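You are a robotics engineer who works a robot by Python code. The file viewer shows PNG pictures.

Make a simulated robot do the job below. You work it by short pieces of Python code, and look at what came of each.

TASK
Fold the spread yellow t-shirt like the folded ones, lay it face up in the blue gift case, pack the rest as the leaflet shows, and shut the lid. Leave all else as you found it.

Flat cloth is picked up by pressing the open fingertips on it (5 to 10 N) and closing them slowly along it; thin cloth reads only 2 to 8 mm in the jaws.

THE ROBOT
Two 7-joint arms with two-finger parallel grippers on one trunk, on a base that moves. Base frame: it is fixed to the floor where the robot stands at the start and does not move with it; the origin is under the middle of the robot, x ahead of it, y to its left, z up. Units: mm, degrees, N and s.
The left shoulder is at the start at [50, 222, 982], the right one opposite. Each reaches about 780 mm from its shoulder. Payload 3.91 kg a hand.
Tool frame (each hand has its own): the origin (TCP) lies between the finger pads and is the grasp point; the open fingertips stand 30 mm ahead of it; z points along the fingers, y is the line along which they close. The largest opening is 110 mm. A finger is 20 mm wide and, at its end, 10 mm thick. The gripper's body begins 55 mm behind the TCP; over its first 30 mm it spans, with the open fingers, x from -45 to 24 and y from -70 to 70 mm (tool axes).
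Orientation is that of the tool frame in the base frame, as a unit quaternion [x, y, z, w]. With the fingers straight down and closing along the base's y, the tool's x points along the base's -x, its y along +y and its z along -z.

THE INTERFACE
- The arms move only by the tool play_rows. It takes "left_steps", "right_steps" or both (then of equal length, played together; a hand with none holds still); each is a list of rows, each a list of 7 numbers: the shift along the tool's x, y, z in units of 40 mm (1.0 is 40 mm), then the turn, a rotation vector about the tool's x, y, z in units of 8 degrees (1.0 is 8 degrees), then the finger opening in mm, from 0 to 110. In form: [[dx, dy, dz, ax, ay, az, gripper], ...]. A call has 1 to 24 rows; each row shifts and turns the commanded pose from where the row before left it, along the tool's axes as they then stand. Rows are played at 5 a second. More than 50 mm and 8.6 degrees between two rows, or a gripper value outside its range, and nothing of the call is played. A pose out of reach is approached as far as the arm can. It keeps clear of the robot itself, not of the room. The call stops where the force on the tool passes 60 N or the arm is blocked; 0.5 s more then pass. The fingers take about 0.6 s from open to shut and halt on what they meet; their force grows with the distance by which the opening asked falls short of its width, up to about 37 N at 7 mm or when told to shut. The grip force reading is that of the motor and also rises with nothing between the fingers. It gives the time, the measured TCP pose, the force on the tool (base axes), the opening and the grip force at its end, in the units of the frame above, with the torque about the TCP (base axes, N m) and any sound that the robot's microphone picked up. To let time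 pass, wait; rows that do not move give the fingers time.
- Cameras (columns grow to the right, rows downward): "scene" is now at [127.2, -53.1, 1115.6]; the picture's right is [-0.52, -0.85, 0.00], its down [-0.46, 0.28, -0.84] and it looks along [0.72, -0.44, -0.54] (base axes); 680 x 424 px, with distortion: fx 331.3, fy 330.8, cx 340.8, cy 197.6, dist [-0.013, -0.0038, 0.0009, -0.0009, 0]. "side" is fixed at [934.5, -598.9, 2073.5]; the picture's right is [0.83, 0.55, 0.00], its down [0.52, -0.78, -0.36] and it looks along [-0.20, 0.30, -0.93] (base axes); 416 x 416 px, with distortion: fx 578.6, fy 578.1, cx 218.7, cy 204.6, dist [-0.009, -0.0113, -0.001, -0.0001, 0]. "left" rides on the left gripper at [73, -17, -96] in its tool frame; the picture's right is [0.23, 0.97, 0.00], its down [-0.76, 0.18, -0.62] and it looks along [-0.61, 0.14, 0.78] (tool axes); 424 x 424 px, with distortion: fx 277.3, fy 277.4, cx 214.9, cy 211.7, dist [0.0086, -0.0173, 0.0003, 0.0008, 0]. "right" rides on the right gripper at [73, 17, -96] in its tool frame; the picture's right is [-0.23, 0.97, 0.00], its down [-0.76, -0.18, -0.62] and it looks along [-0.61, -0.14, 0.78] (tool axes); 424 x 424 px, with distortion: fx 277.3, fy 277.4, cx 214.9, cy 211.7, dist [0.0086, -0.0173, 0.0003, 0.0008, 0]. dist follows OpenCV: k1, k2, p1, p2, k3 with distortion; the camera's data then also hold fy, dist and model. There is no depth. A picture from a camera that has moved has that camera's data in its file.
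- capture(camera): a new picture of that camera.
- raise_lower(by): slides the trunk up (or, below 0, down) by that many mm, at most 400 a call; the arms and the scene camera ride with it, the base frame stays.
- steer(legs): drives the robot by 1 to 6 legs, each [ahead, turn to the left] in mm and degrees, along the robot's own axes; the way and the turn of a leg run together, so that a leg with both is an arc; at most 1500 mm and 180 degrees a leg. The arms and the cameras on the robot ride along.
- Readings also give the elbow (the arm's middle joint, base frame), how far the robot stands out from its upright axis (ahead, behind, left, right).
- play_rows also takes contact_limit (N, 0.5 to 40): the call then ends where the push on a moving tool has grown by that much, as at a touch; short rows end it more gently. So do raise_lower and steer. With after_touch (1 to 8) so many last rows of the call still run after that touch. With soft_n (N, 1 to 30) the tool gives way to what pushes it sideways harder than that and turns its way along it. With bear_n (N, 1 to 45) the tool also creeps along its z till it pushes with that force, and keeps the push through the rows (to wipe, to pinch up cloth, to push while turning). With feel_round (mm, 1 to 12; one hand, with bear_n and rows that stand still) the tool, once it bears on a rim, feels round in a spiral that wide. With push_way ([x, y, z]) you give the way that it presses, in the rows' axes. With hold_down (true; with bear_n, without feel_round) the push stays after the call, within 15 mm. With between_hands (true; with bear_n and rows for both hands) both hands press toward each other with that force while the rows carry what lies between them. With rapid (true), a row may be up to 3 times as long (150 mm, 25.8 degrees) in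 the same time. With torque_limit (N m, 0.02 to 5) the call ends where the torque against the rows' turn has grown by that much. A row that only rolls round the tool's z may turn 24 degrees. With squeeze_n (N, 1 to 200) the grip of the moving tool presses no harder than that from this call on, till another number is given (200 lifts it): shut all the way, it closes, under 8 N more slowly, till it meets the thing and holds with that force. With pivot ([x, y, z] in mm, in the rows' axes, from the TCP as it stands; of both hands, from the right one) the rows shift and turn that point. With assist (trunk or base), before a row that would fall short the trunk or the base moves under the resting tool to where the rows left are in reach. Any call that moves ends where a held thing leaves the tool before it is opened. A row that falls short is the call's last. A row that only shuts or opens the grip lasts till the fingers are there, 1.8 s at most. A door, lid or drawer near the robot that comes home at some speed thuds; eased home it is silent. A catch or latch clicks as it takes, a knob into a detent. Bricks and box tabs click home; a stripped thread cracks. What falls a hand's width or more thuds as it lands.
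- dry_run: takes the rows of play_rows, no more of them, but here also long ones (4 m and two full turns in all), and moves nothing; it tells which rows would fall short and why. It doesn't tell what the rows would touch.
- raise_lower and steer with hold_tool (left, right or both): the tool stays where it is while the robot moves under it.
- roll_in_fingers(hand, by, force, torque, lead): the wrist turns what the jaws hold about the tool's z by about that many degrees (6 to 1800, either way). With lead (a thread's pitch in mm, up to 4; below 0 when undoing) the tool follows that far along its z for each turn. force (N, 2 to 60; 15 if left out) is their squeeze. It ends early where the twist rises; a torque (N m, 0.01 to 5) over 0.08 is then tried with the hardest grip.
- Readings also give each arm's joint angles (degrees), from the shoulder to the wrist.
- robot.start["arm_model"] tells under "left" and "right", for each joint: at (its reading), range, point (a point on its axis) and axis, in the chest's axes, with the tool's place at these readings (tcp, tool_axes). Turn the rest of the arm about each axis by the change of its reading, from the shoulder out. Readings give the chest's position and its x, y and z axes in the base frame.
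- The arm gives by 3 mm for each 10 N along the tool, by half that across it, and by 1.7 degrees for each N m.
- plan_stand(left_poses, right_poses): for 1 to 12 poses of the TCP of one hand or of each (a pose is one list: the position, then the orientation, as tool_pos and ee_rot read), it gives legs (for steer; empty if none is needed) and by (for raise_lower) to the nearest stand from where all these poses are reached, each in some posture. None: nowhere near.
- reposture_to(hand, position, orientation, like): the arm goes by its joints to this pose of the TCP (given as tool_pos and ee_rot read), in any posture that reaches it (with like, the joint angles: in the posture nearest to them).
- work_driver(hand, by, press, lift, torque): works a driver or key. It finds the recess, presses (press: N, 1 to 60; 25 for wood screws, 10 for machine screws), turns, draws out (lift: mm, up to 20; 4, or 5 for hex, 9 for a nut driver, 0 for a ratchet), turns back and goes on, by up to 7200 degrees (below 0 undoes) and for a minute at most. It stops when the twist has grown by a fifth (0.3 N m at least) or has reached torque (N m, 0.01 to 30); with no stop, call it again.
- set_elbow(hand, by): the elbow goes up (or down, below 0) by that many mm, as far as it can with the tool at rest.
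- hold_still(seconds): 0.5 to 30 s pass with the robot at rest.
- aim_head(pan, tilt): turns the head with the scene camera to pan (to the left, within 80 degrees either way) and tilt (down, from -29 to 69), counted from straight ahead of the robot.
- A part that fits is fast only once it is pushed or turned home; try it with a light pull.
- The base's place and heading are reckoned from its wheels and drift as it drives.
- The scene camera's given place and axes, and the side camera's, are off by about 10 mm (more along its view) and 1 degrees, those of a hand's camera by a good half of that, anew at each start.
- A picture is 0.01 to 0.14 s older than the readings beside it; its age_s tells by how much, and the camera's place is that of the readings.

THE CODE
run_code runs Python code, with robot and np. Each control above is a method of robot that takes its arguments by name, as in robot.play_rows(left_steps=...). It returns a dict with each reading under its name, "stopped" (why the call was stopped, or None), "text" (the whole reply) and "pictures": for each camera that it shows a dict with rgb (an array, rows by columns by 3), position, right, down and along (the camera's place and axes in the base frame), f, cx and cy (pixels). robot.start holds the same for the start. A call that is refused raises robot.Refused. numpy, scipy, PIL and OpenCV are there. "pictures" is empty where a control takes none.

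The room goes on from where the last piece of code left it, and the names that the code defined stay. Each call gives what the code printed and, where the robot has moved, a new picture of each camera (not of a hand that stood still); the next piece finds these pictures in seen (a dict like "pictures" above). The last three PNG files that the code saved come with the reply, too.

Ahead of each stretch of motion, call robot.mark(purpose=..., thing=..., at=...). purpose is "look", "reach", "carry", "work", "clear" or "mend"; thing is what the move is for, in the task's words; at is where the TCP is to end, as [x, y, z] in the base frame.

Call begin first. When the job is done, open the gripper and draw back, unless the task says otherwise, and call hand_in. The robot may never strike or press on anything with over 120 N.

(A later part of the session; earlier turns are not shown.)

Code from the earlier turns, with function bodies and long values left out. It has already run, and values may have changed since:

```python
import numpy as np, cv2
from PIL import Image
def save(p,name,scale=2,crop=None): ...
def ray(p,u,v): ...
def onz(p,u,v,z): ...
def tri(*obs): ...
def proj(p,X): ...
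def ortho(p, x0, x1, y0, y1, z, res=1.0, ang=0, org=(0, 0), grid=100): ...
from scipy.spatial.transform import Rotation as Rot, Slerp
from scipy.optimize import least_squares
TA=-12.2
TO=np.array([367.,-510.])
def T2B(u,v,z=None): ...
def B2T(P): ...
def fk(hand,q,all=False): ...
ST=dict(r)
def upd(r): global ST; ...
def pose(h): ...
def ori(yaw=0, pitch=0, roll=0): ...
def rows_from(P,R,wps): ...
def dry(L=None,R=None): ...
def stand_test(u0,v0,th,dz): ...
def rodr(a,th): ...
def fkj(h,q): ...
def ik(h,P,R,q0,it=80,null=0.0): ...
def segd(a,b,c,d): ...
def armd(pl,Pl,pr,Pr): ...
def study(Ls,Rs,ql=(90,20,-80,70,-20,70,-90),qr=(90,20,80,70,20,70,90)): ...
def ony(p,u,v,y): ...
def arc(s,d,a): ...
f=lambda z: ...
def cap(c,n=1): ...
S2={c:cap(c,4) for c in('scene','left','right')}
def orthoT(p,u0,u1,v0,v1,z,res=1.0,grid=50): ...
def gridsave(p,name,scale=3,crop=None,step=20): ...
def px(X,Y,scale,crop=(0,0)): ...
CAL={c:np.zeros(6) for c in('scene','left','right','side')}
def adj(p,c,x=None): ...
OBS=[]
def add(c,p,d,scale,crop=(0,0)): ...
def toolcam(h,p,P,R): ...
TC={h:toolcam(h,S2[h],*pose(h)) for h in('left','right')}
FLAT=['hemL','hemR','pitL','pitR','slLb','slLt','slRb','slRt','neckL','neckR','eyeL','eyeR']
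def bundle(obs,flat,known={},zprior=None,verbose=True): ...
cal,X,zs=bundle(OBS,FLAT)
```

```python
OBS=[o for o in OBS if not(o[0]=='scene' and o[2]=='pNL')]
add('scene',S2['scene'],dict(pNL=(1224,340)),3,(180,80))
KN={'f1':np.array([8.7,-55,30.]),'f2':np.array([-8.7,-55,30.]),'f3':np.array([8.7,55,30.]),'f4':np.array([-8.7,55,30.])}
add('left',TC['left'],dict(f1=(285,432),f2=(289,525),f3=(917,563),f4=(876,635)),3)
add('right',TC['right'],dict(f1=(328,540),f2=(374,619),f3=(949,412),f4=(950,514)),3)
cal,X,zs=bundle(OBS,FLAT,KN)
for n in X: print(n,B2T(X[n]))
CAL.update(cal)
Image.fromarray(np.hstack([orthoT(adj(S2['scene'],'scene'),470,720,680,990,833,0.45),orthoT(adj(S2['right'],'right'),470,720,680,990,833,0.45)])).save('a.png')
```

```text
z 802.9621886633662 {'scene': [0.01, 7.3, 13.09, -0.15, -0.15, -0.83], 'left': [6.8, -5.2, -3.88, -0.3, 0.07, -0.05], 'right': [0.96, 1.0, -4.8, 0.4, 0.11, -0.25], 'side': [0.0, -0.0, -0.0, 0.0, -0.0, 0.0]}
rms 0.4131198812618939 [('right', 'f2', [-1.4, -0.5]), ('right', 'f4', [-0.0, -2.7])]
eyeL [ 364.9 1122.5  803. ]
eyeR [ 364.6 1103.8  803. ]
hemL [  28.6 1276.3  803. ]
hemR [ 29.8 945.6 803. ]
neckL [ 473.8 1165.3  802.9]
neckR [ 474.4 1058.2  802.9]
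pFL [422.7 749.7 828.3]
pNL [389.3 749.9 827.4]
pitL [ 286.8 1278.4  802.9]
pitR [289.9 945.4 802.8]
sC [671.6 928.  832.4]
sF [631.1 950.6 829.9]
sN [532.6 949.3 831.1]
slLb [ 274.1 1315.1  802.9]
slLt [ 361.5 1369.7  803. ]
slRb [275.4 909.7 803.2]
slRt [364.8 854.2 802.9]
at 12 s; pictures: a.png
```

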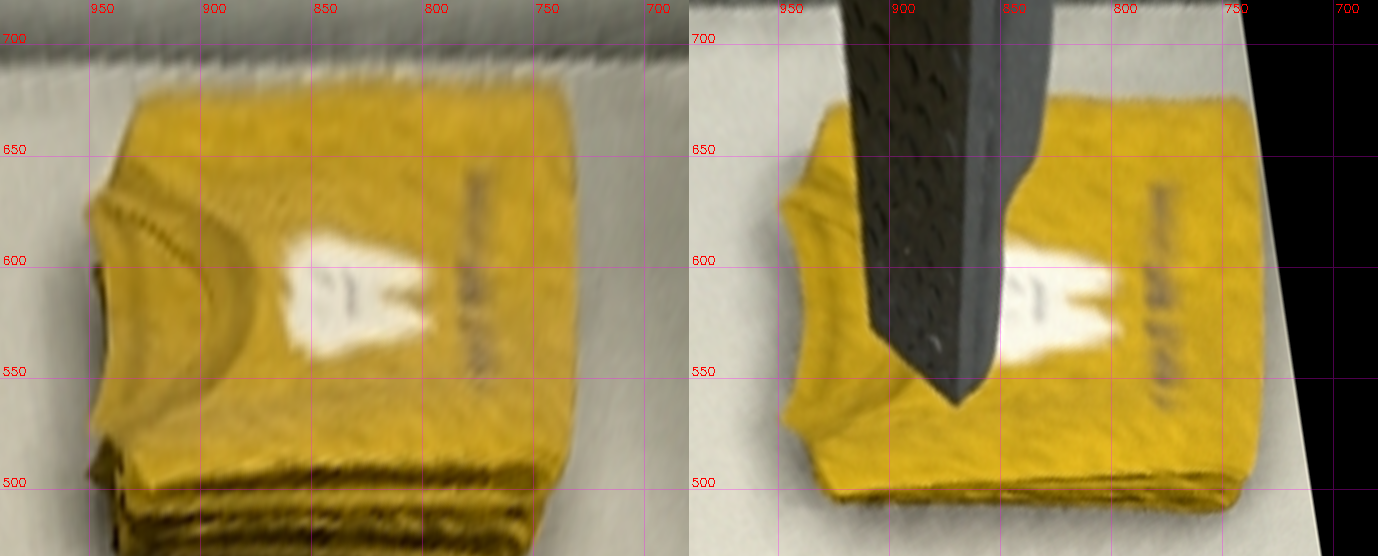

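```python
def chestT():
    c=np.array(ST['chest position'],float);h=ST['robot x, y, heading'][2]
    A=np.array(ST['chest axes'],float)
    # rows as given hold the chest's x, y, z axes
    return c,Rot.from_matrix(A.T)
def toC(P,R):
    c,Rc=chestT();return Rc.inv().apply(np.array(P)-c),Rc.inv()*R
def oriT(yaw=0,pitch=0,roll=0): return ori(TA+yaw,pitch,roll)
def tipT(u,v,z,R): return T2B(u,v,z)-R.apply([0,0,30])
def qnow(h): return np.array(ST[h+'_joint angles'],float)
def showq(h,wps,q0=None,null=1):
    q=qnow(h) if q0 is None else q0
    for w in wps:
        q,e,pts=ik(h,*toC(w[0],w[1]),q,null=null);print(h,toC(w[0],w[1])[0].round(),q.round(),round(e,1),'elbow',pts[3].round())
    return q
ZS=803
Rf=oriT(0,20);Rn=oriT(0,0)
print(B2T(ST['robot x, y, heading'][:2]))
far=[(tipT(425,v,z,Rf),Rf) for v,z in[(1200,860),(1200,803),(1050,975),(1215,808),(1060,803),(1235,985),(1090,808)]]
near=[(tipT(55,v,z,Rn),Rn) for v,z in[(1200,860),(1200,803),(1050,975),(1215,808),(1060,803),(1235,985),(1090,808)]]
showq('left',near)
showq('right',far,np.array([82,25,-100,50,70,-68,76.]))
qg,e,_=ik('right',*toC(*far[0]),np.array([82,25,-100,50,70,-68,76.]),null=1)
c,Rc=chestT()
for s in np.linspace(0,1,9):
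    p,R,pts,_=fkj('right',qnow('right')+(qg-qnow('right'))*s);print(B2T(c+Rc.apply(p)),B2T(c+Rc.apply(pts[3])),R[:,2].round(2))
```

```text
[-237.6  962. ]
left [ 374.  -47. -232.] [  93.    6. -101.   96.  -88.   79. -138.] 0.0 elbow [348. 235.  13.]
left [ 374.  -47. -289.] [  86.    6. -104.   93.  -95.   76. -138.] 0.0 elbow [347. 232. -28.]
left [ 265. -150. -117.] [ 111.  -14.  -92.   92.  -69.   82. -123.] 0.0 elbow [315. 133. 103.]
left [ 385.  -36. -284.] [  86.    7. -104.   93.  -94.   76. -140.] 0.0 elbow [347. 241. -23.]
left [ 272. -143. -289.] [  82.  -13. -103.   91.  -98.   79. -120.] 0.0 elbow [332. 134. -43.]
left [ 399.  -23. -107.] [ 107.   11.  -94.   92.  -74.   89. -146.] 0.0 elbow [334. 258.  84.]
left [ 294. -122. -284.] [  85.   -9. -103.   93.  -96.   78. -123.] 0.0 elbow [339. 156. -32.]
right [ 621. -308. -234.] [ 82.  33. -86.  58.  65. -80.  74.] 0.0 elbow [ 308. -367.  -35.]
right [ 621. -308. -291.] [ 74.  30. -81.  54.  59. -76.  74.] 0.0 elbow [ 307. -356.  -72.]
right [ 512. -411. -119.] [ 97.  62. -88.  89.  74. -92.  72.] 0.0 elbow [ 204. -477.   19.]
right [ 632. -298. -286.] [ 75.  27. -82.  50.  60. -76.  73.] 0.0 elbow [ 316. -340.  -66.]
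right [ 519. -404. -291.] [ 67.  58. -78.  85.  59. -76.  77.] 0.0 elbow [ 211. -465.  -64.]
right [ 646. -284. -109.] [ 96.  24. -86.  45.  71. -90.  67.] 0.0 elbow [ 329. -323.   29.]
right [ 541. -384. -286.] [ 71.  53. -82.  80.  60. -76.  78.] 0.0 elbow [ 235. -449.  -60.]
[ 326.6  921.  1097. ] [ 177.4  677.7 1241.4] [ 0. -0. -1.]
[ 365.5  885.7 1054.9] [ 179.4  654.  1191.6] [ 0.1  0.1 -1. ]
[390.4 875.1 996.7] [ 187.1  651.1 1139.4] [ 0.1  0.2 -1. ]
[403.4 894.1 934.8] [ 199.9  669.1 1092. ] [ 0.1  0.2 -1. ]
[407.1 939.2 881.7] [ 215.9  705.5 1056. ] [ 0.1  0.2 -1. ]
[ 405.4 1001.3  846.5] [ 231.9  755.8 1036.4] [ 0.1  0.2 -1. ]
[ 403.1 1069.9  834. ] [ 244.1  814.4 1035.7] [ 0.1  0.1 -1. ]
[ 405.5 1137.4  846.8] [ 248.8  875.2 1053.7] [ 0.1 -0.1 -1. ]
[ 414.7 1200.   888.2] [ 243.   932.5 1087.8] [ 0.2 -0.2 -0.9]
at 12 s; pictures: none, as the robot has not moved
```

```python
def plan(h,wps,g0=None,vmax=45.,amax=8.,n=None,ease=True):
    # wps: list of (P,R,g); a smooth path through them, as a dense list of poses
    P0,R0=pose(h);g0=min(110.,ST[h+'_width']) if g0 is None else g0
    Ps=[P0]+[np.array(w[0],float) for w in wps];Rs=[R0]+[w[1] for w in wps];gs=[g0]+[w[2] for w in wps]
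    L=[max(np.linalg.norm(Ps[i+1]-Ps[i])/vmax,np.degrees((Rs[i].inv()*Rs[i+1]).magnitude())/amax,1e-3) for i in range(len(wps))]
    s=np.r_[0,np.cumsum(L)]
    if n is None: return int(np.ceil(s[-1]*(1.2 if ease else 1.0)))
    from scipy.interpolate import PchipInterpolator
    t=np.arange(1,n+1)/n
    if ease: t=t-0.15*np.sin(2*np.pi*t)/(2*np.pi)
    t=np.clip(t*s[-1],0,s[-1])
    PP=PchipInterpolator(s,np.array(Ps))(t);RR=Slerp(s,Rot.concatenate(Rs))(t);G=np.interp(t,s,gs)
    return [(PP[i],RR[i],float(np.clip(G[i],0,110))) for i in range(n)]
GR={'left':110.,'right':110.}
def mk(L=None,R=None,vmax=42.,amax=7.5,n=None,ease=True,hold=0):
    W={h:w for h,w in(('left',L),('right',R)) if w}
    if n is None: n=max(2,max(plan(h,w,GR[h],vmax,amax,None,ease) for h,w in W.items()))
    while True:
        out={h+'_steps':rows_from(*pose(h),plan(h,w,GR[h],vmax,amax,n,ease)) for h,w in W.items()}
        if all(np.linalg.norm(r[:3])*40<49.5 and np.linalg.norm(r[3:6])*8<8.5 for v in out.values() for r in v):break
        n+=1
    for k in out: out[k]+=[[0,0,0,0,0,0,out[k][-1][6]]]*hold
    return out
def brief(r):
    print('t',r.get('t'),'stopped:',r['stopped'])
    for h in('left','right'):
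        P,R=pose(h);print(' ',h,'tipT',B2T(P+R.apply([0,0,30])),'F',ST[h+'_force'],'w',ST[h+'_width'],'gf',ST[h+'_gripper_force'],'q',np.round(ST[h+'_joint angles']).tolist())
    extra=[l for l in r['text'].split('\n') if not l.startswith(('t:','left_','right_','trunk t','robot x','stands','chest','head'))]
    if extra: print('  ',extra)
def play(rows,**kw):
    n=len(next(iter(rows.values())));r=None
    for i in range(0,n,24):
        part={k:v[i:i+24] for k,v in rows.items()}
        r=upd(robot.play_rows(**part,**kw))
        for k,v in part.items(): GR[k[:-6]]=v[-1][6]
        if r['stopped']:break
    brief(r);return r
def check(rows):
    d=robot.dry_run(**{k:v[:24] for k,v in rows.items()});print('dry:',d['text']);return d
def go(L=None,R=None,vmax=42.,amax=7.5,n=None,ease=True,hold=0,force=False,**kw):
    rows=mk(L,R,vmax,amax,n,ease,hold);d=check(rows)
    if 'short' in d['text'] and not force and 'no row' not in d['text'].lower():
        print('NOT PLAYED');return None
    return play(rows,**kw)
def fl(a): return [float(x) for x in a]
Pm=tipT(410,1130,975,Rf)
qg,e,_=ik('right',*toC(Pm,Rf),np.array([92,40,-88,70,70,-85,74.]),null=0);print(qg,e)
zs_=[]
for s in np.linspace(0,1,9):
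    p,R,pts,_=fkj('right',qnow('right')+(qg-qnow('right'))*s);print(B2T(c+Rc.apply(p)));zs_.append((c+Rc.apply(p))[2])
if min(zs_)>900 and e<1:
    robot.mark(purpose="reach", thing="spread yellow t-shirt, left fold line", at=fl(tipT(425,1200,803,Rf)))
    r=upd(robot.reposture_to(hand='right',position=fl(Pm),orientation=fl(Rf.as_quat()),like=fl(qg)));brief(r)
    rows=mk([(tipT(55,1200,835,Rn),Rn,64)],[(tipT(425,1200,835,Rf),Rf,64)]);check(rows);print(len(rows['left_steps']))
```

```text
[ 95.5  48.4 -87.2  79.9  72.8 -93.   76.6] 0.061351752931026744
[ 326.6  921.  1097. ]
[ 352.2  887.3 1068.1]
[ 368.7  877.  1028.8]
[378.8 892.3 988.9]
[384.3 929.2 957.6]
[386.9 979.6 941.2]
[ 388.7 1034.6  942.8]
[ 392.3 1086.5  963.1]
[ 399.7 1130.  1003.2]
t 15.9 stopped: None
  left tipT [  88.8 1252.5 1131.9] F [-0.1, 0.3, 1.9] w 110.1 gf 0.1 q [126.0, 1.0, -100.0, 65.0, -53.0, 98.0, -117.0]
  right tipT [ 410.7 1130.4  975. ] F [-0.9, -1.2, -0.1] w 110.1 gf 0.0 q [92.0, 48.0, -82.0, 80.0, 70.0, -95.0, 76.0]
dry: every row is in reach
9
at 16 s; pictures: scene, right, side
```

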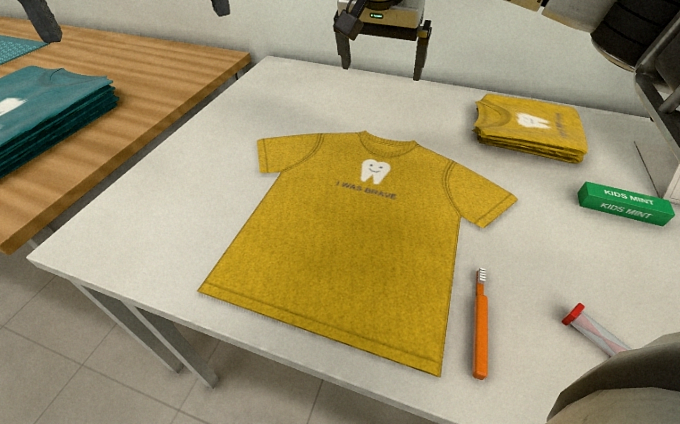

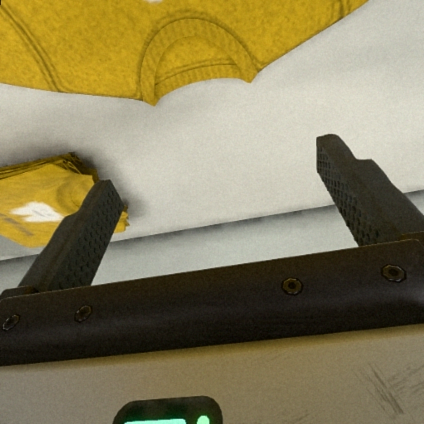

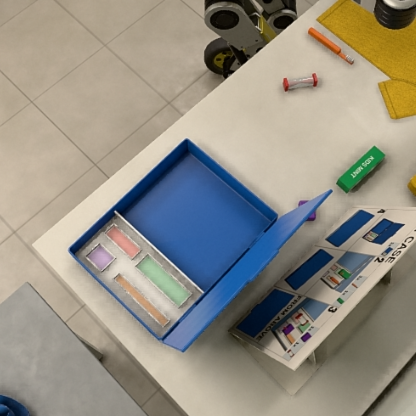

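```python
S3=dict(seen)
print(proj(adj(S3['right'],'right'),[X['neckR'],X['neckL']]))
r=play(rows)
S4={c:cap(c,2) for c in('scene','left','right')}
gridsave(S3['right'],'a.png',3,(0,0,424,260))
gridsave(S4['right'],'b.png',3,(0,0,424,300))
gridsave(S4['left'],'c.png',3,(0,0,424,300))
```

```text
[[149.7 103.2]
 [246.3  79.7]]
t 18.2 stopped: None
  left tipT [  54.6 1199.9  834.5] F [0.8, 0.3, 1.2] w 63.9 gf 0.2 q [100.0, 2.0, -114.0, 95.0, -81.0, 66.0, -139.0]
  right tipT [ 424.7 1200.4  834.9] F [-0.9, -0.4, 1.3] w 63.9 gf 0.1 q [80.0, 32.0, -87.0, 57.0, 65.0, -78.0, 75.0]
   ["left joints allow a turn about the tool's z of: [30.0, -310.0]", "right joints allow a turn about the tool's z of: [100.0, -250.0]"]
at 18 s; pictures: scene, right, left, side, a.png, b.png, c.png
```

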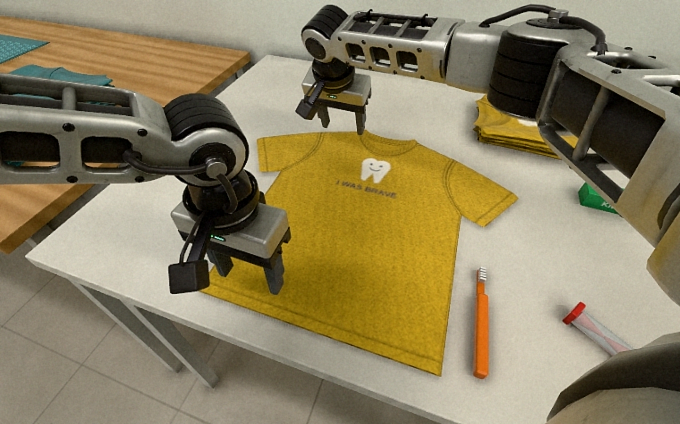

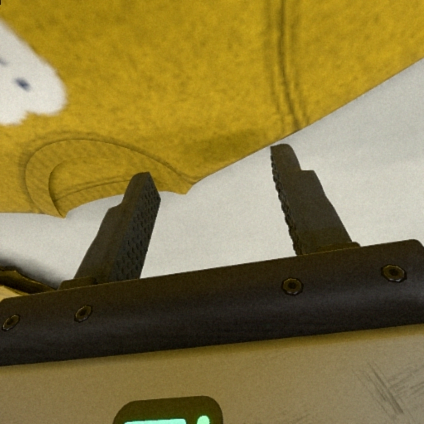

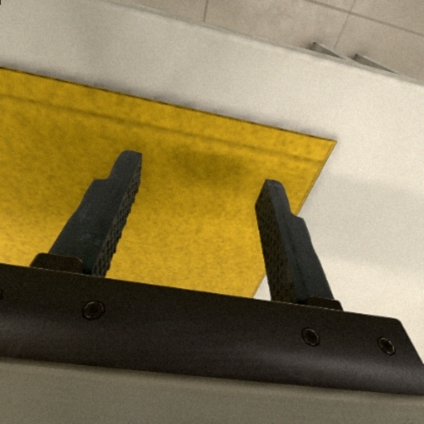

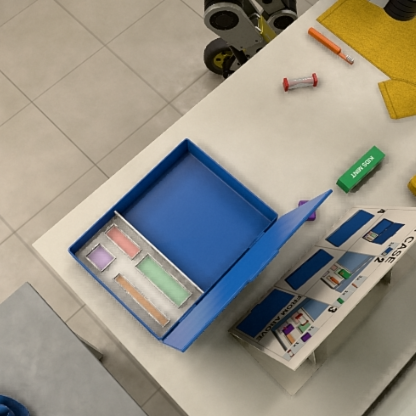

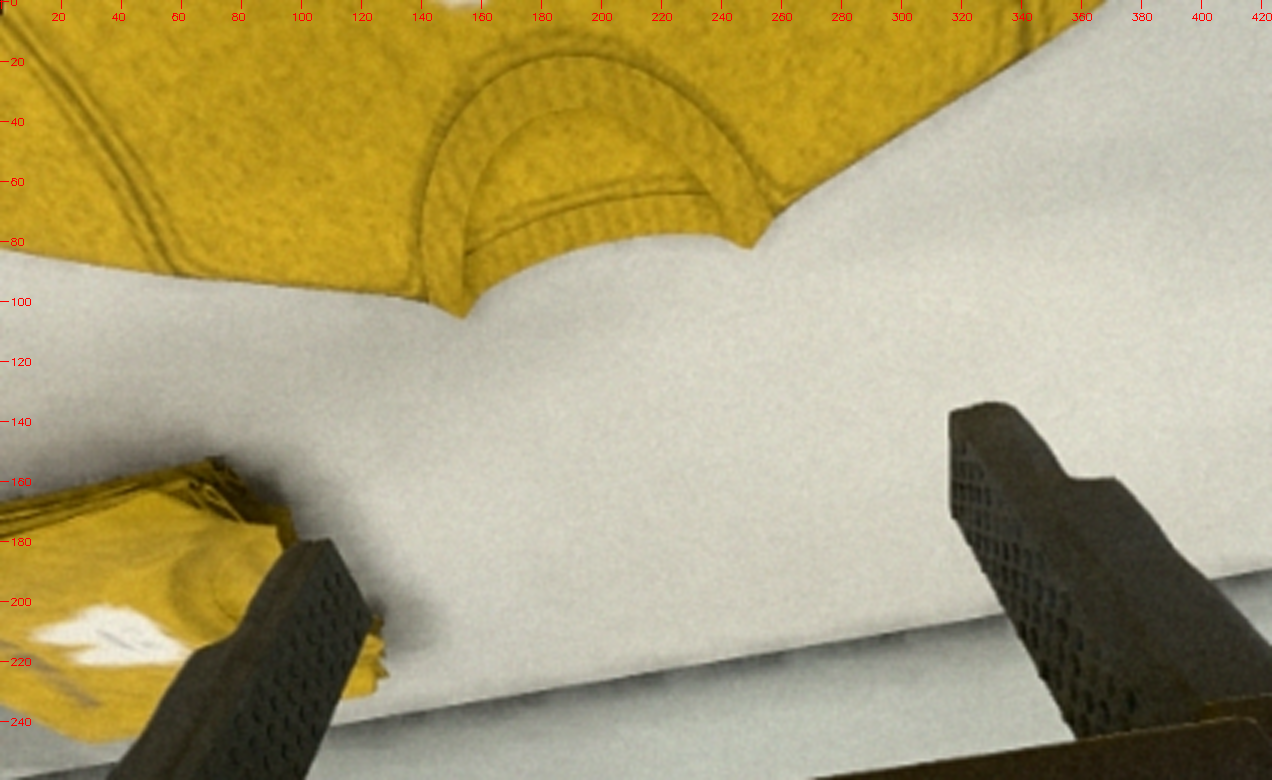

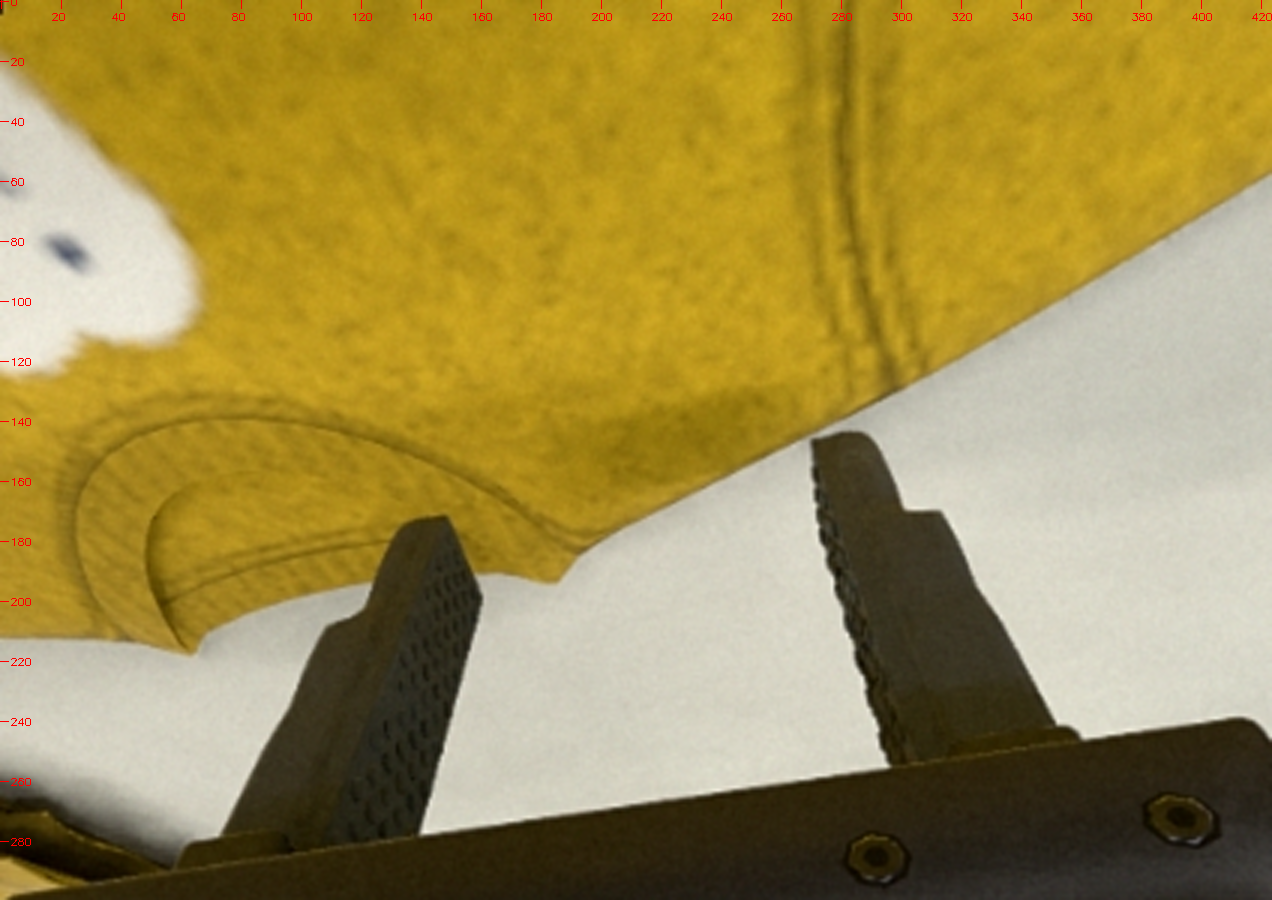

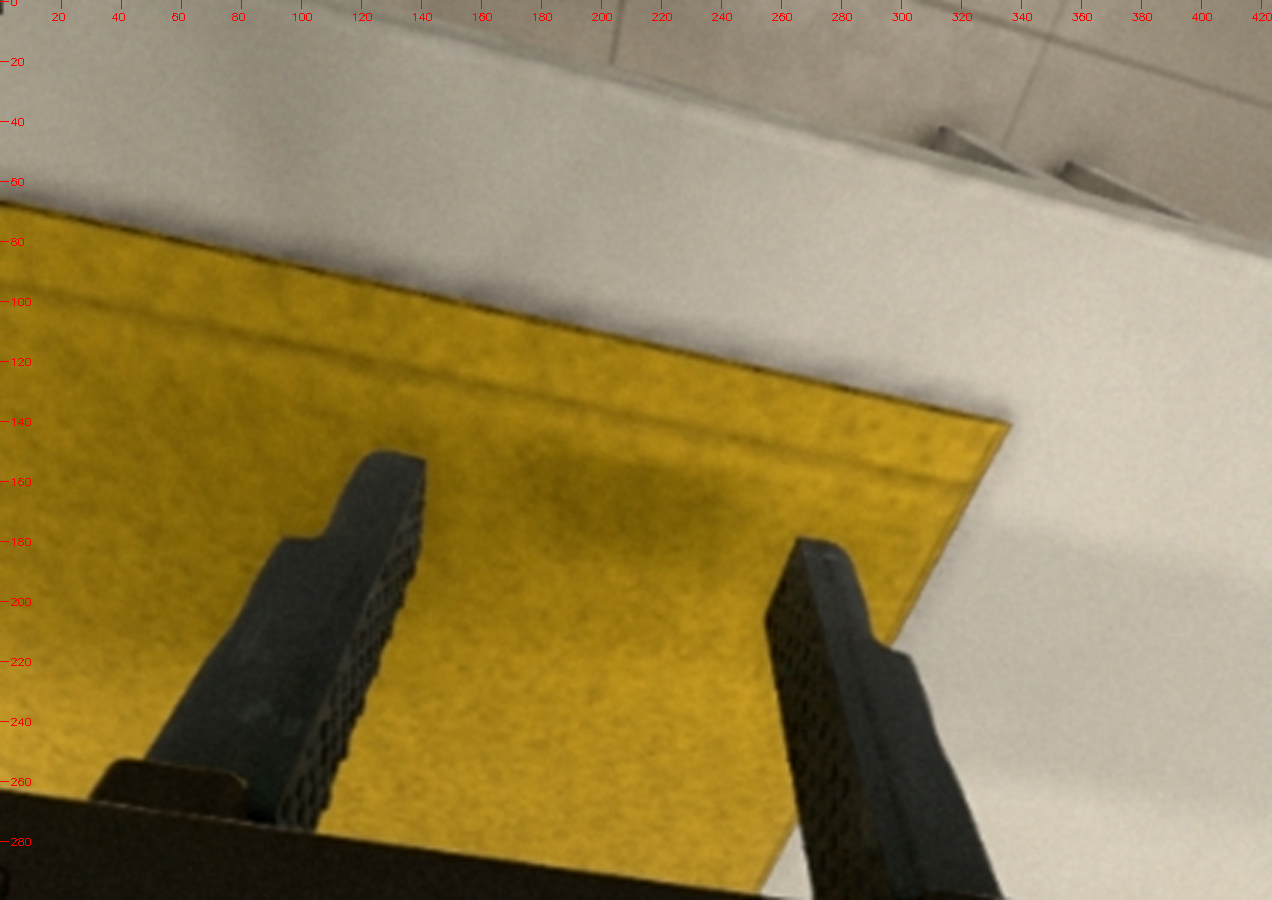

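```python
add('right',S3['right'],dict(neckR=(463,319),neckL=(752,249)),3)
add('right',S4['right'],dict(neckR=(193,656),neckL=(558,583),eyeL=(66,252)),3)
add('left',S4['left'],dict(hemL=(1012,423)),3)
cal,X,zs=bundle(OBS,FLAT,KN)
for n in X: print(n,B2T(X[n]))
CAL.update(cal)
for h in('left','right'):
    P,R=pose(h);print(h,proj(adj(S4['scene'],'scene'),[P+R.apply([0,y,30]) for y in(-37,37)]))
gridsave(S4['scene'],'a.png',4,(160,60,420,320))
```

```text
z 801.4199164978539 {'scene': [-1.29, 9.51, 12.67, 0.17, -0.07, -0.79], 'left': [7.3, -5.99, -4.02, -0.64, -0.1, -0.1], 'right': [1.97, -0.53, -5.4, -0.11, -0.3, -0.17], 'side': [0.0, 0.0, 0.0, 0.0, 0.0, -0.0]}
rms 0.4448273147435799 [('right', 'f1', [1.2, 1.6]), ('right', 'f4', [-0.0, -2.5])]
eyeL [ 368.4 1122.7  802.2]
eyeR [ 368.6 1104.9  801.5]
hemL [  29.2 1278.3  801.2]
hemR [ 30.1 946.4 801.4]
neckL [ 480.7 1168.1  801.1]
neckR [ 480.9 1059.5  801.3]
pFL [424.3 748.8 828.1]
pNL [390.7 749.2 827.1]
pitL [ 290.7 1280.4  801.3]
pitR [292.4 945.7 801.2]
sC [679.1 926.8 831.4]
sF [637.7 949.8 829.1]
sN [537.1 948.8 830.4]
slLb [ 277.3 1317.2  801.4]
slLt [ 365.9 1372.4  801.5]
slRb [277.7 910.  801.6]
slRt [367.4 853.8 801.5]
left [[277.5 287.2]
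 [227.3 269.9]]
right [[360.9 130.1]
 [326.6 122.9]]
at 18 s; pictures: a.png
```

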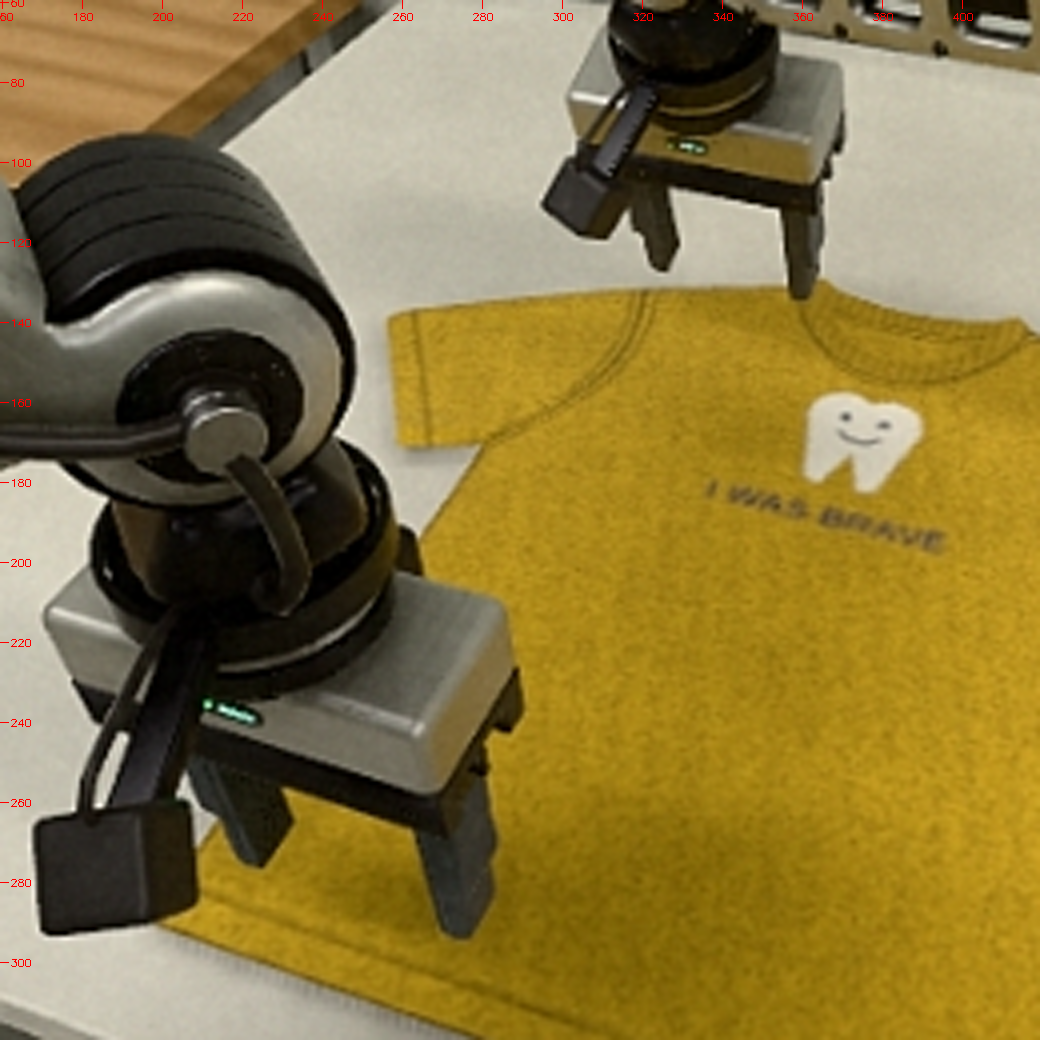

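```python
go([(tipT(55,1201.5,806,Rn),Rn,64)],[(tipT(430,1202.5,809,Rf),Rf,64)],n=3)
still=lambda g,n:[[0,0,0,0,0,0,float(g)]]*n
r=play(dict(left_steps=still(64,4),right_steps=still(64,4)),bear_n=8)
```

```text
dry: every row is in reach
t 19.2 stopped: None
  left tipT [  55.2 1200.9  806.3] F [1.9, 0.7, 0.2] w 63.9 gf 0.0 q [97.0, 2.0, -116.0, 93.0, -83.0, 64.0, -138.0]
  right tipT [ 430.7 1201.7  809.2] F [0.3, 0.8, 3.3] w 63.9 gf 0.1 q [77.0, 30.0, -87.0, 52.0, 64.0, -74.0, 73.0]
   ["left joints allow a turn about the tool's z of: [30.0, -330.0]", "right joints allow a turn about the tool's z of: [100.0, -240.0]"]
t 20.3 stopped: None
  left tipT [  55.4 1200.9  802.5] F [-0.4, 1.5, 6.8] w 63.9 gf 0.0 q [97.0, 2.0, -116.0, 93.0, -84.0, 63.0, -138.0]
  right tipT [ 432.  1202.4  807.1] F [-1.7, 0.2, 7.2] w 63.9 gf 0.1 q [77.0, 30.0, -87.0, 51.0, 64.0, -74.0, 73.0]
   ["left joints allow a turn about the tool's z of: [30.0, -330.0]", "right joints allow a turn about the tool's z of: [100.0, -240.0]"]
at 20 s; pictures: scene, right, left, side
```

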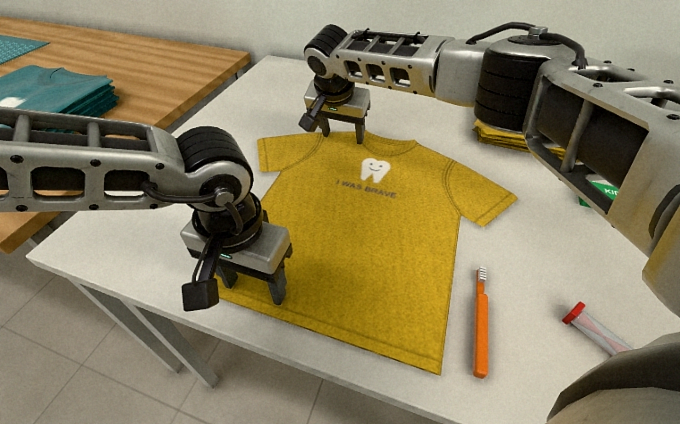

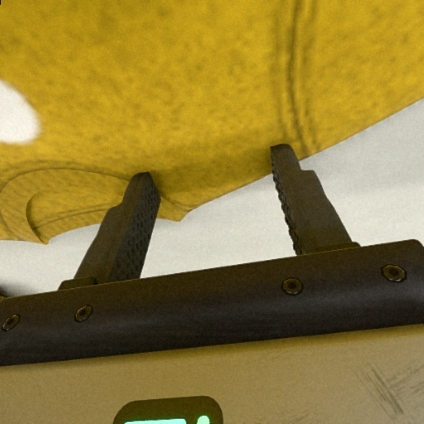

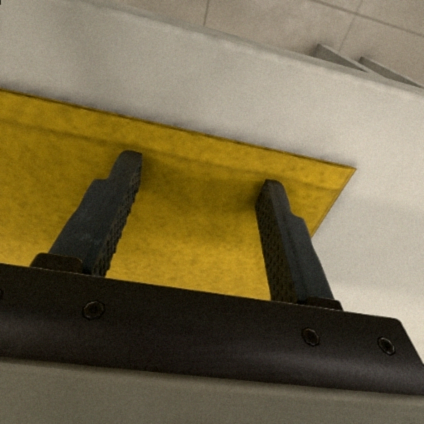

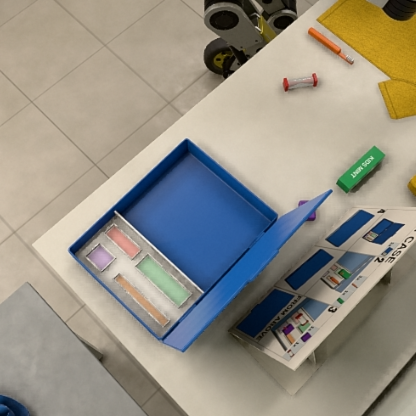

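```python
robot.mark(purpose="work", thing="spread yellow t-shirt, pinch the left fold line", at=fl(pose('right')[0]))
def closing(g0,step=6): return [[0,0,0,0,0,0,float(g)] for g in list(np.arange(g0-step,13,-step))+[0,0]]
cl=closing(64)
r=play(dict(left_steps=cl,right_steps=cl),bear_n=8)
S5={c:cap(c,1) for c in('scene','left','right')}
save(S5['scene'],'a.png',3,(160,60,560,400))
Image.fromarray(cv2.resize(np.hstack([S5['left']['rgb'][:300],S5['right']['rgb'][:300]]),None,fx=1.8,fy=1.8,interpolation=cv2.INTER_CUBIC)).save('b.png')
```

```text
t 27.4 stopped: None
  left tipT [  56.3 1200.8  802.4] F [0.6, 1.4, 8.8] w 6.0 gf 4.8 q [97.0, 2.0, -116.0, 93.0, -84.0, 63.0, -138.0]
  right tipT [ 432.4 1202.4  807.2] F [-1.2, 0.4, 8.0] w 6.3 gf 6.2 q [77.0, 30.0, -87.0, 51.0, 64.0, -74.0, 73.0]
   ["left joints allow a turn about the tool's z of: [30.0, -330.0]", "right joints allow a turn about the tool's z of: [100.0, -240.0]"]
at 27 s; pictures: scene, right, left, side, a.png, b.png
```

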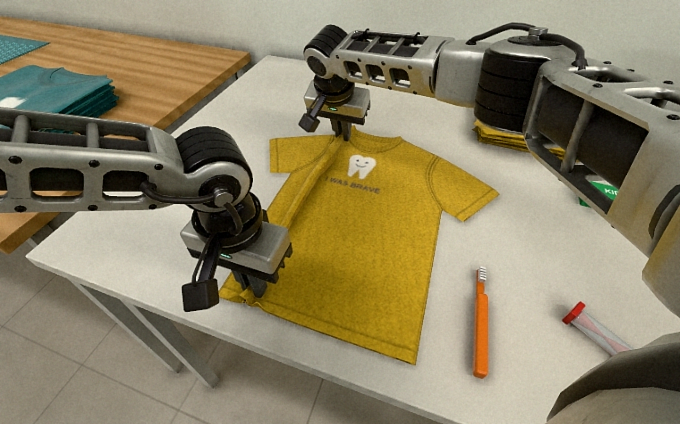

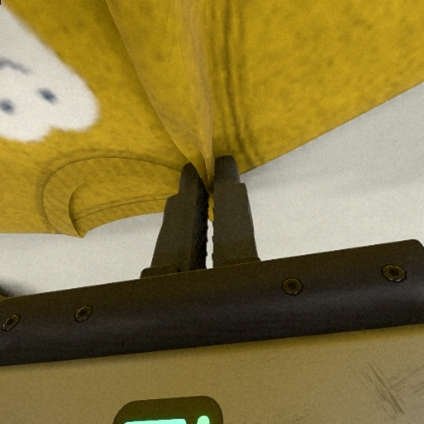

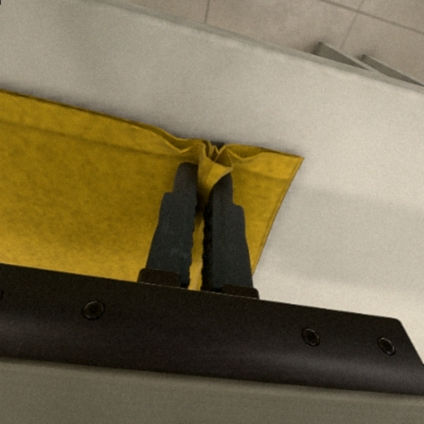

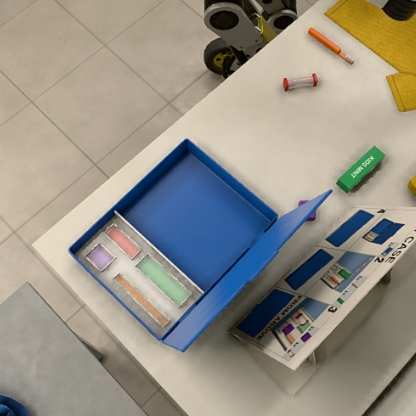

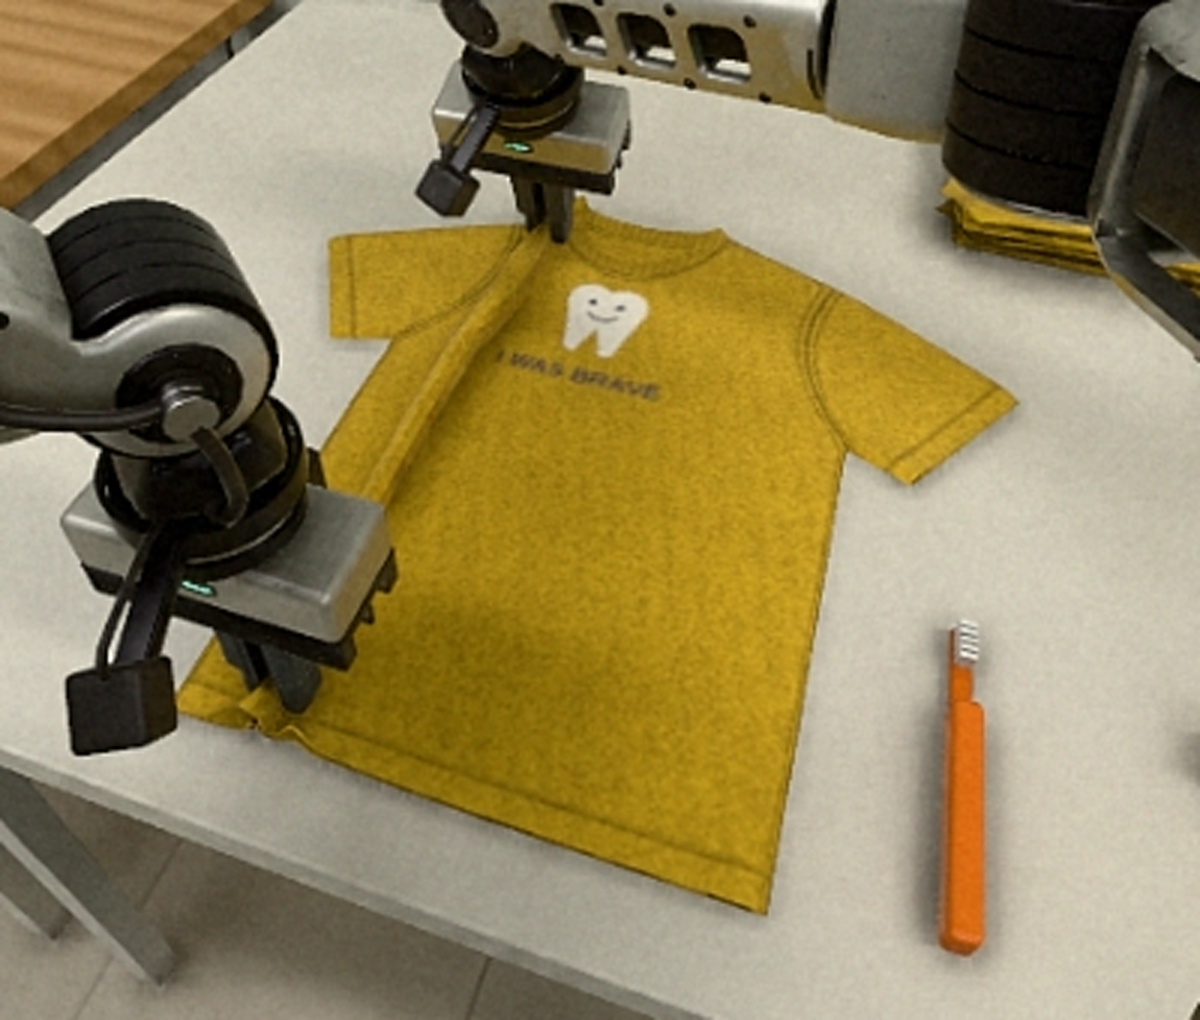

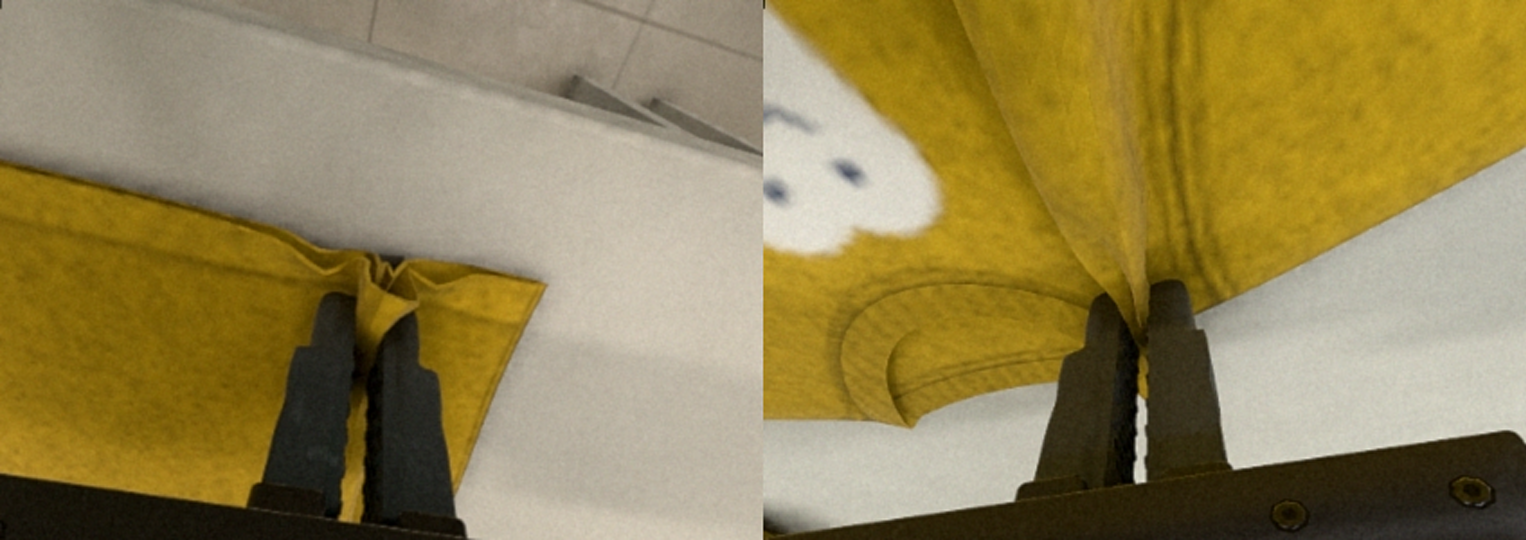

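```python
robot.mark(purpose="work", thing="spread yellow t-shirt, fold the left side under", at=fl(tipT(433,1055,985,Rf)))
path=[(1197,815),(1150,885),(1055,982)]
r=go([(tipT(55,v,z,Rn),Rn,0) for v,z in path],[(tipT(433,v+1,z+3,Rf),Rf,0) for v,z in path],vmax=22,hold=2)
def look(crop=(120,20,600,424),n=1,hs=1.8):
    S={c:cap(c,n) for c in('scene','left','right')}
    save(S['scene'],'a.png',2.5,crop)
    Image.fromarray(cv2.resize(np.hstack([S['left']['rgb'][:300],S['right']['rgb'][:300]]),None,fx=hs,fy=hs,interpolation=cv2.INTER_CUBIC)).save('b.png')
    return S
S6=look()
```

```text
dry: every row is in reach
t 30.6 stopped: None
  left tipT [  55.1 1055.3  978.2] F [1.5, -0.2, 0.6] w 4.2 gf 37.1 q [115.0, -13.0, -94.0, 92.0, -66.0, 80.0, -125.0]
  right tipT [ 433.6 1054.9  980.9] F [-0.5, 1.3, 0.1] w 6.0 gf 6.3 q [92.0, 61.0, -80.0, 86.0, 71.0, -95.0, 69.0]
   ["left joints allow a turn about the tool's z of: [50.0, -170.0]", "right joints allow a turn about the tool's z of: [100.0, -240.0]"]
at 31 s; pictures: scene, right, left, side, a.png, b.png
```

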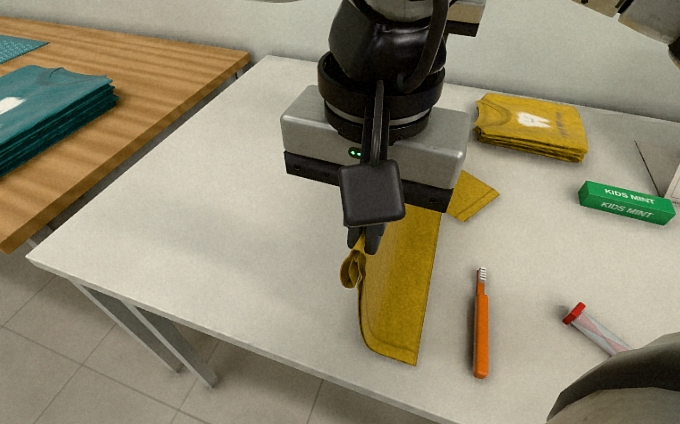

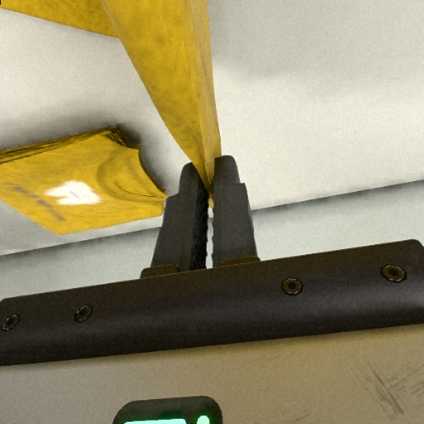

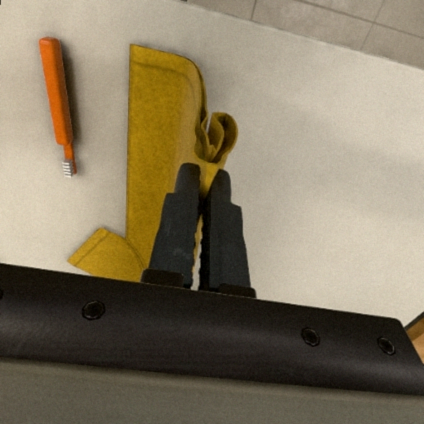

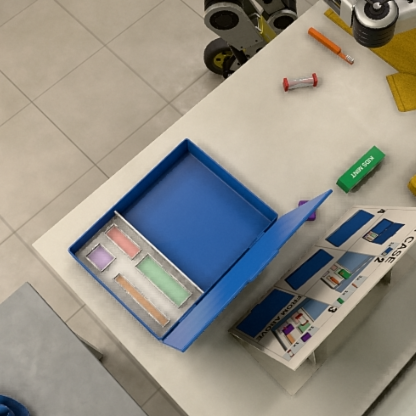

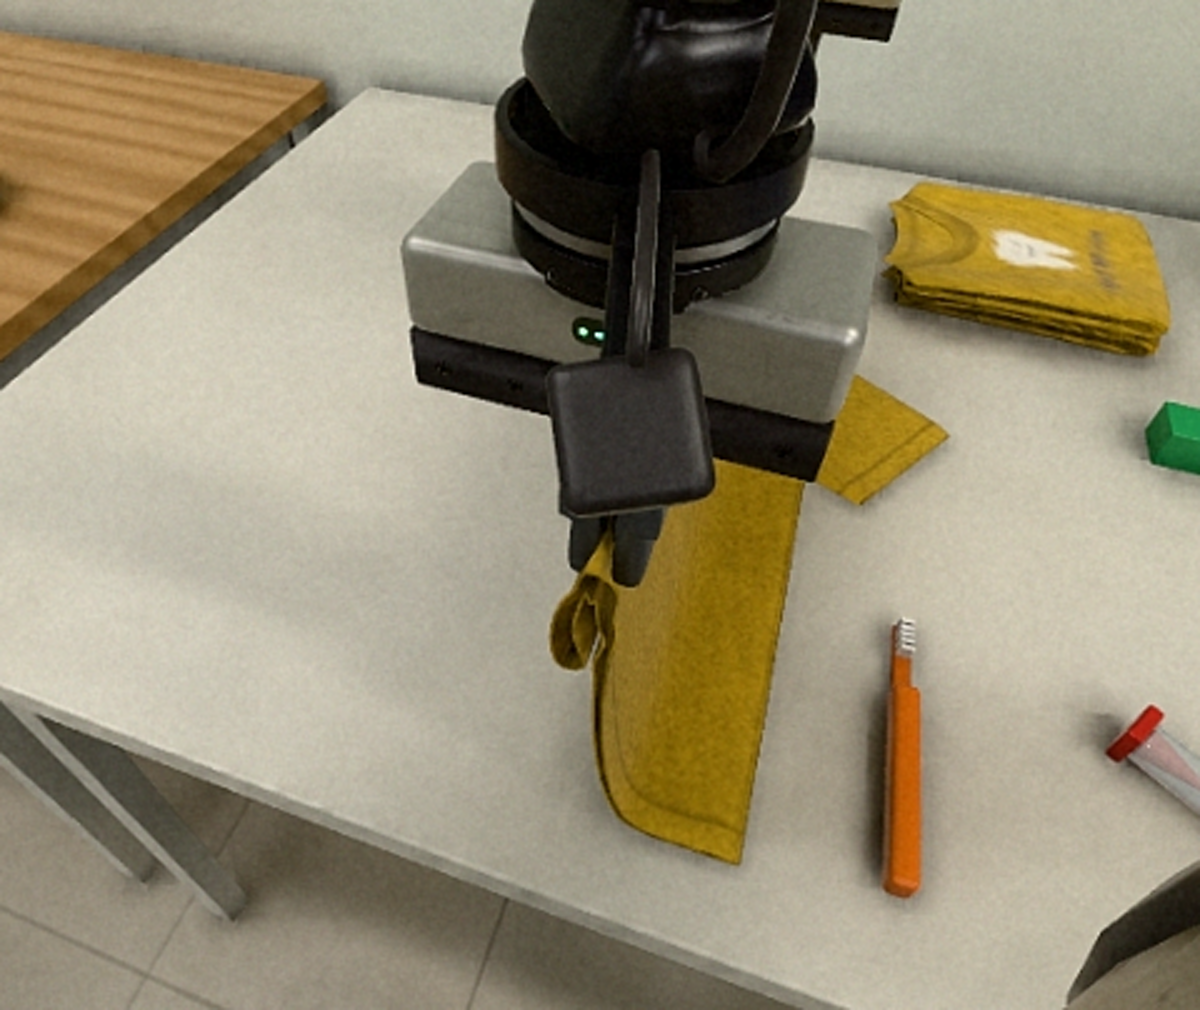

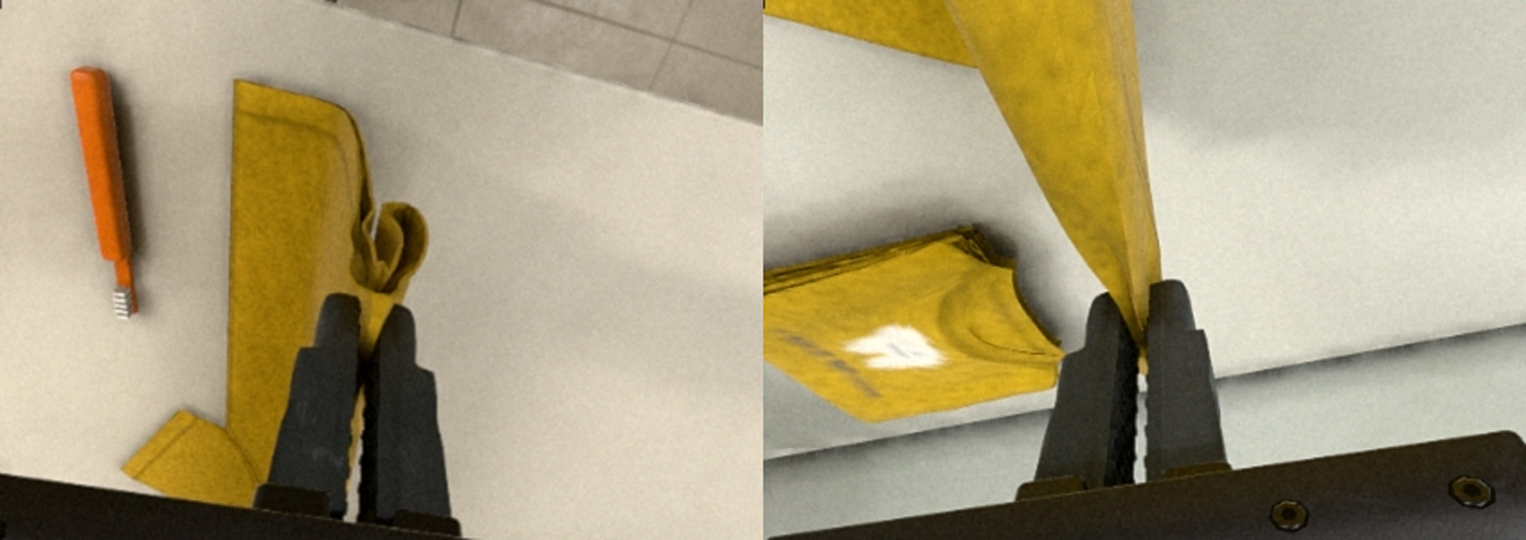

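```python
Rn2=oriT(0,0,-15);Rf2=oriT(0,28,-8)
sl=lambda A,B,t:Slerp([0,1],Rot.concatenate([A,B]))(t)
path=[(1070,953,0.1),(1150,880,0.55),(1215,822,0.95),(1230,813,1)]
r=go([(tipT(55,v,z,sl(Rn,Rn2,t)),sl(Rn,Rn2,t),0) for v,z,t in path],[(tipT(433,v+1,z+3,sl(Rf,Rf2,t)),sl(Rf,Rf2,t),0) for v,z,t in path],vmax=18,hold=1)
S7=look()
```

```text
dry: every row is in reach
t 35.8 stopped: None
  left tipT [  54.7 1230.5  813.5] F [1.2, -0.7, 1.6] w 4.2 gf 37.0 q [90.0, 13.0, -109.0, 88.0, -74.0, 65.0, -157.0]
  right tipT [ 433.6 1230.7  815.6] F [-1.3, 0.3, -0.1] w 6.0 gf 6.6 q [78.0, 16.0, -89.0, 35.0, 56.0, -78.0, 75.0]
   ["left joints allow a turn about the tool's z of: [10.0, -350.0]", "right joints allow a turn about the tool's z of: [100.0, -250.0]"]
at 36 s; pictures: scene, right, left, side, a.png, b.png
```

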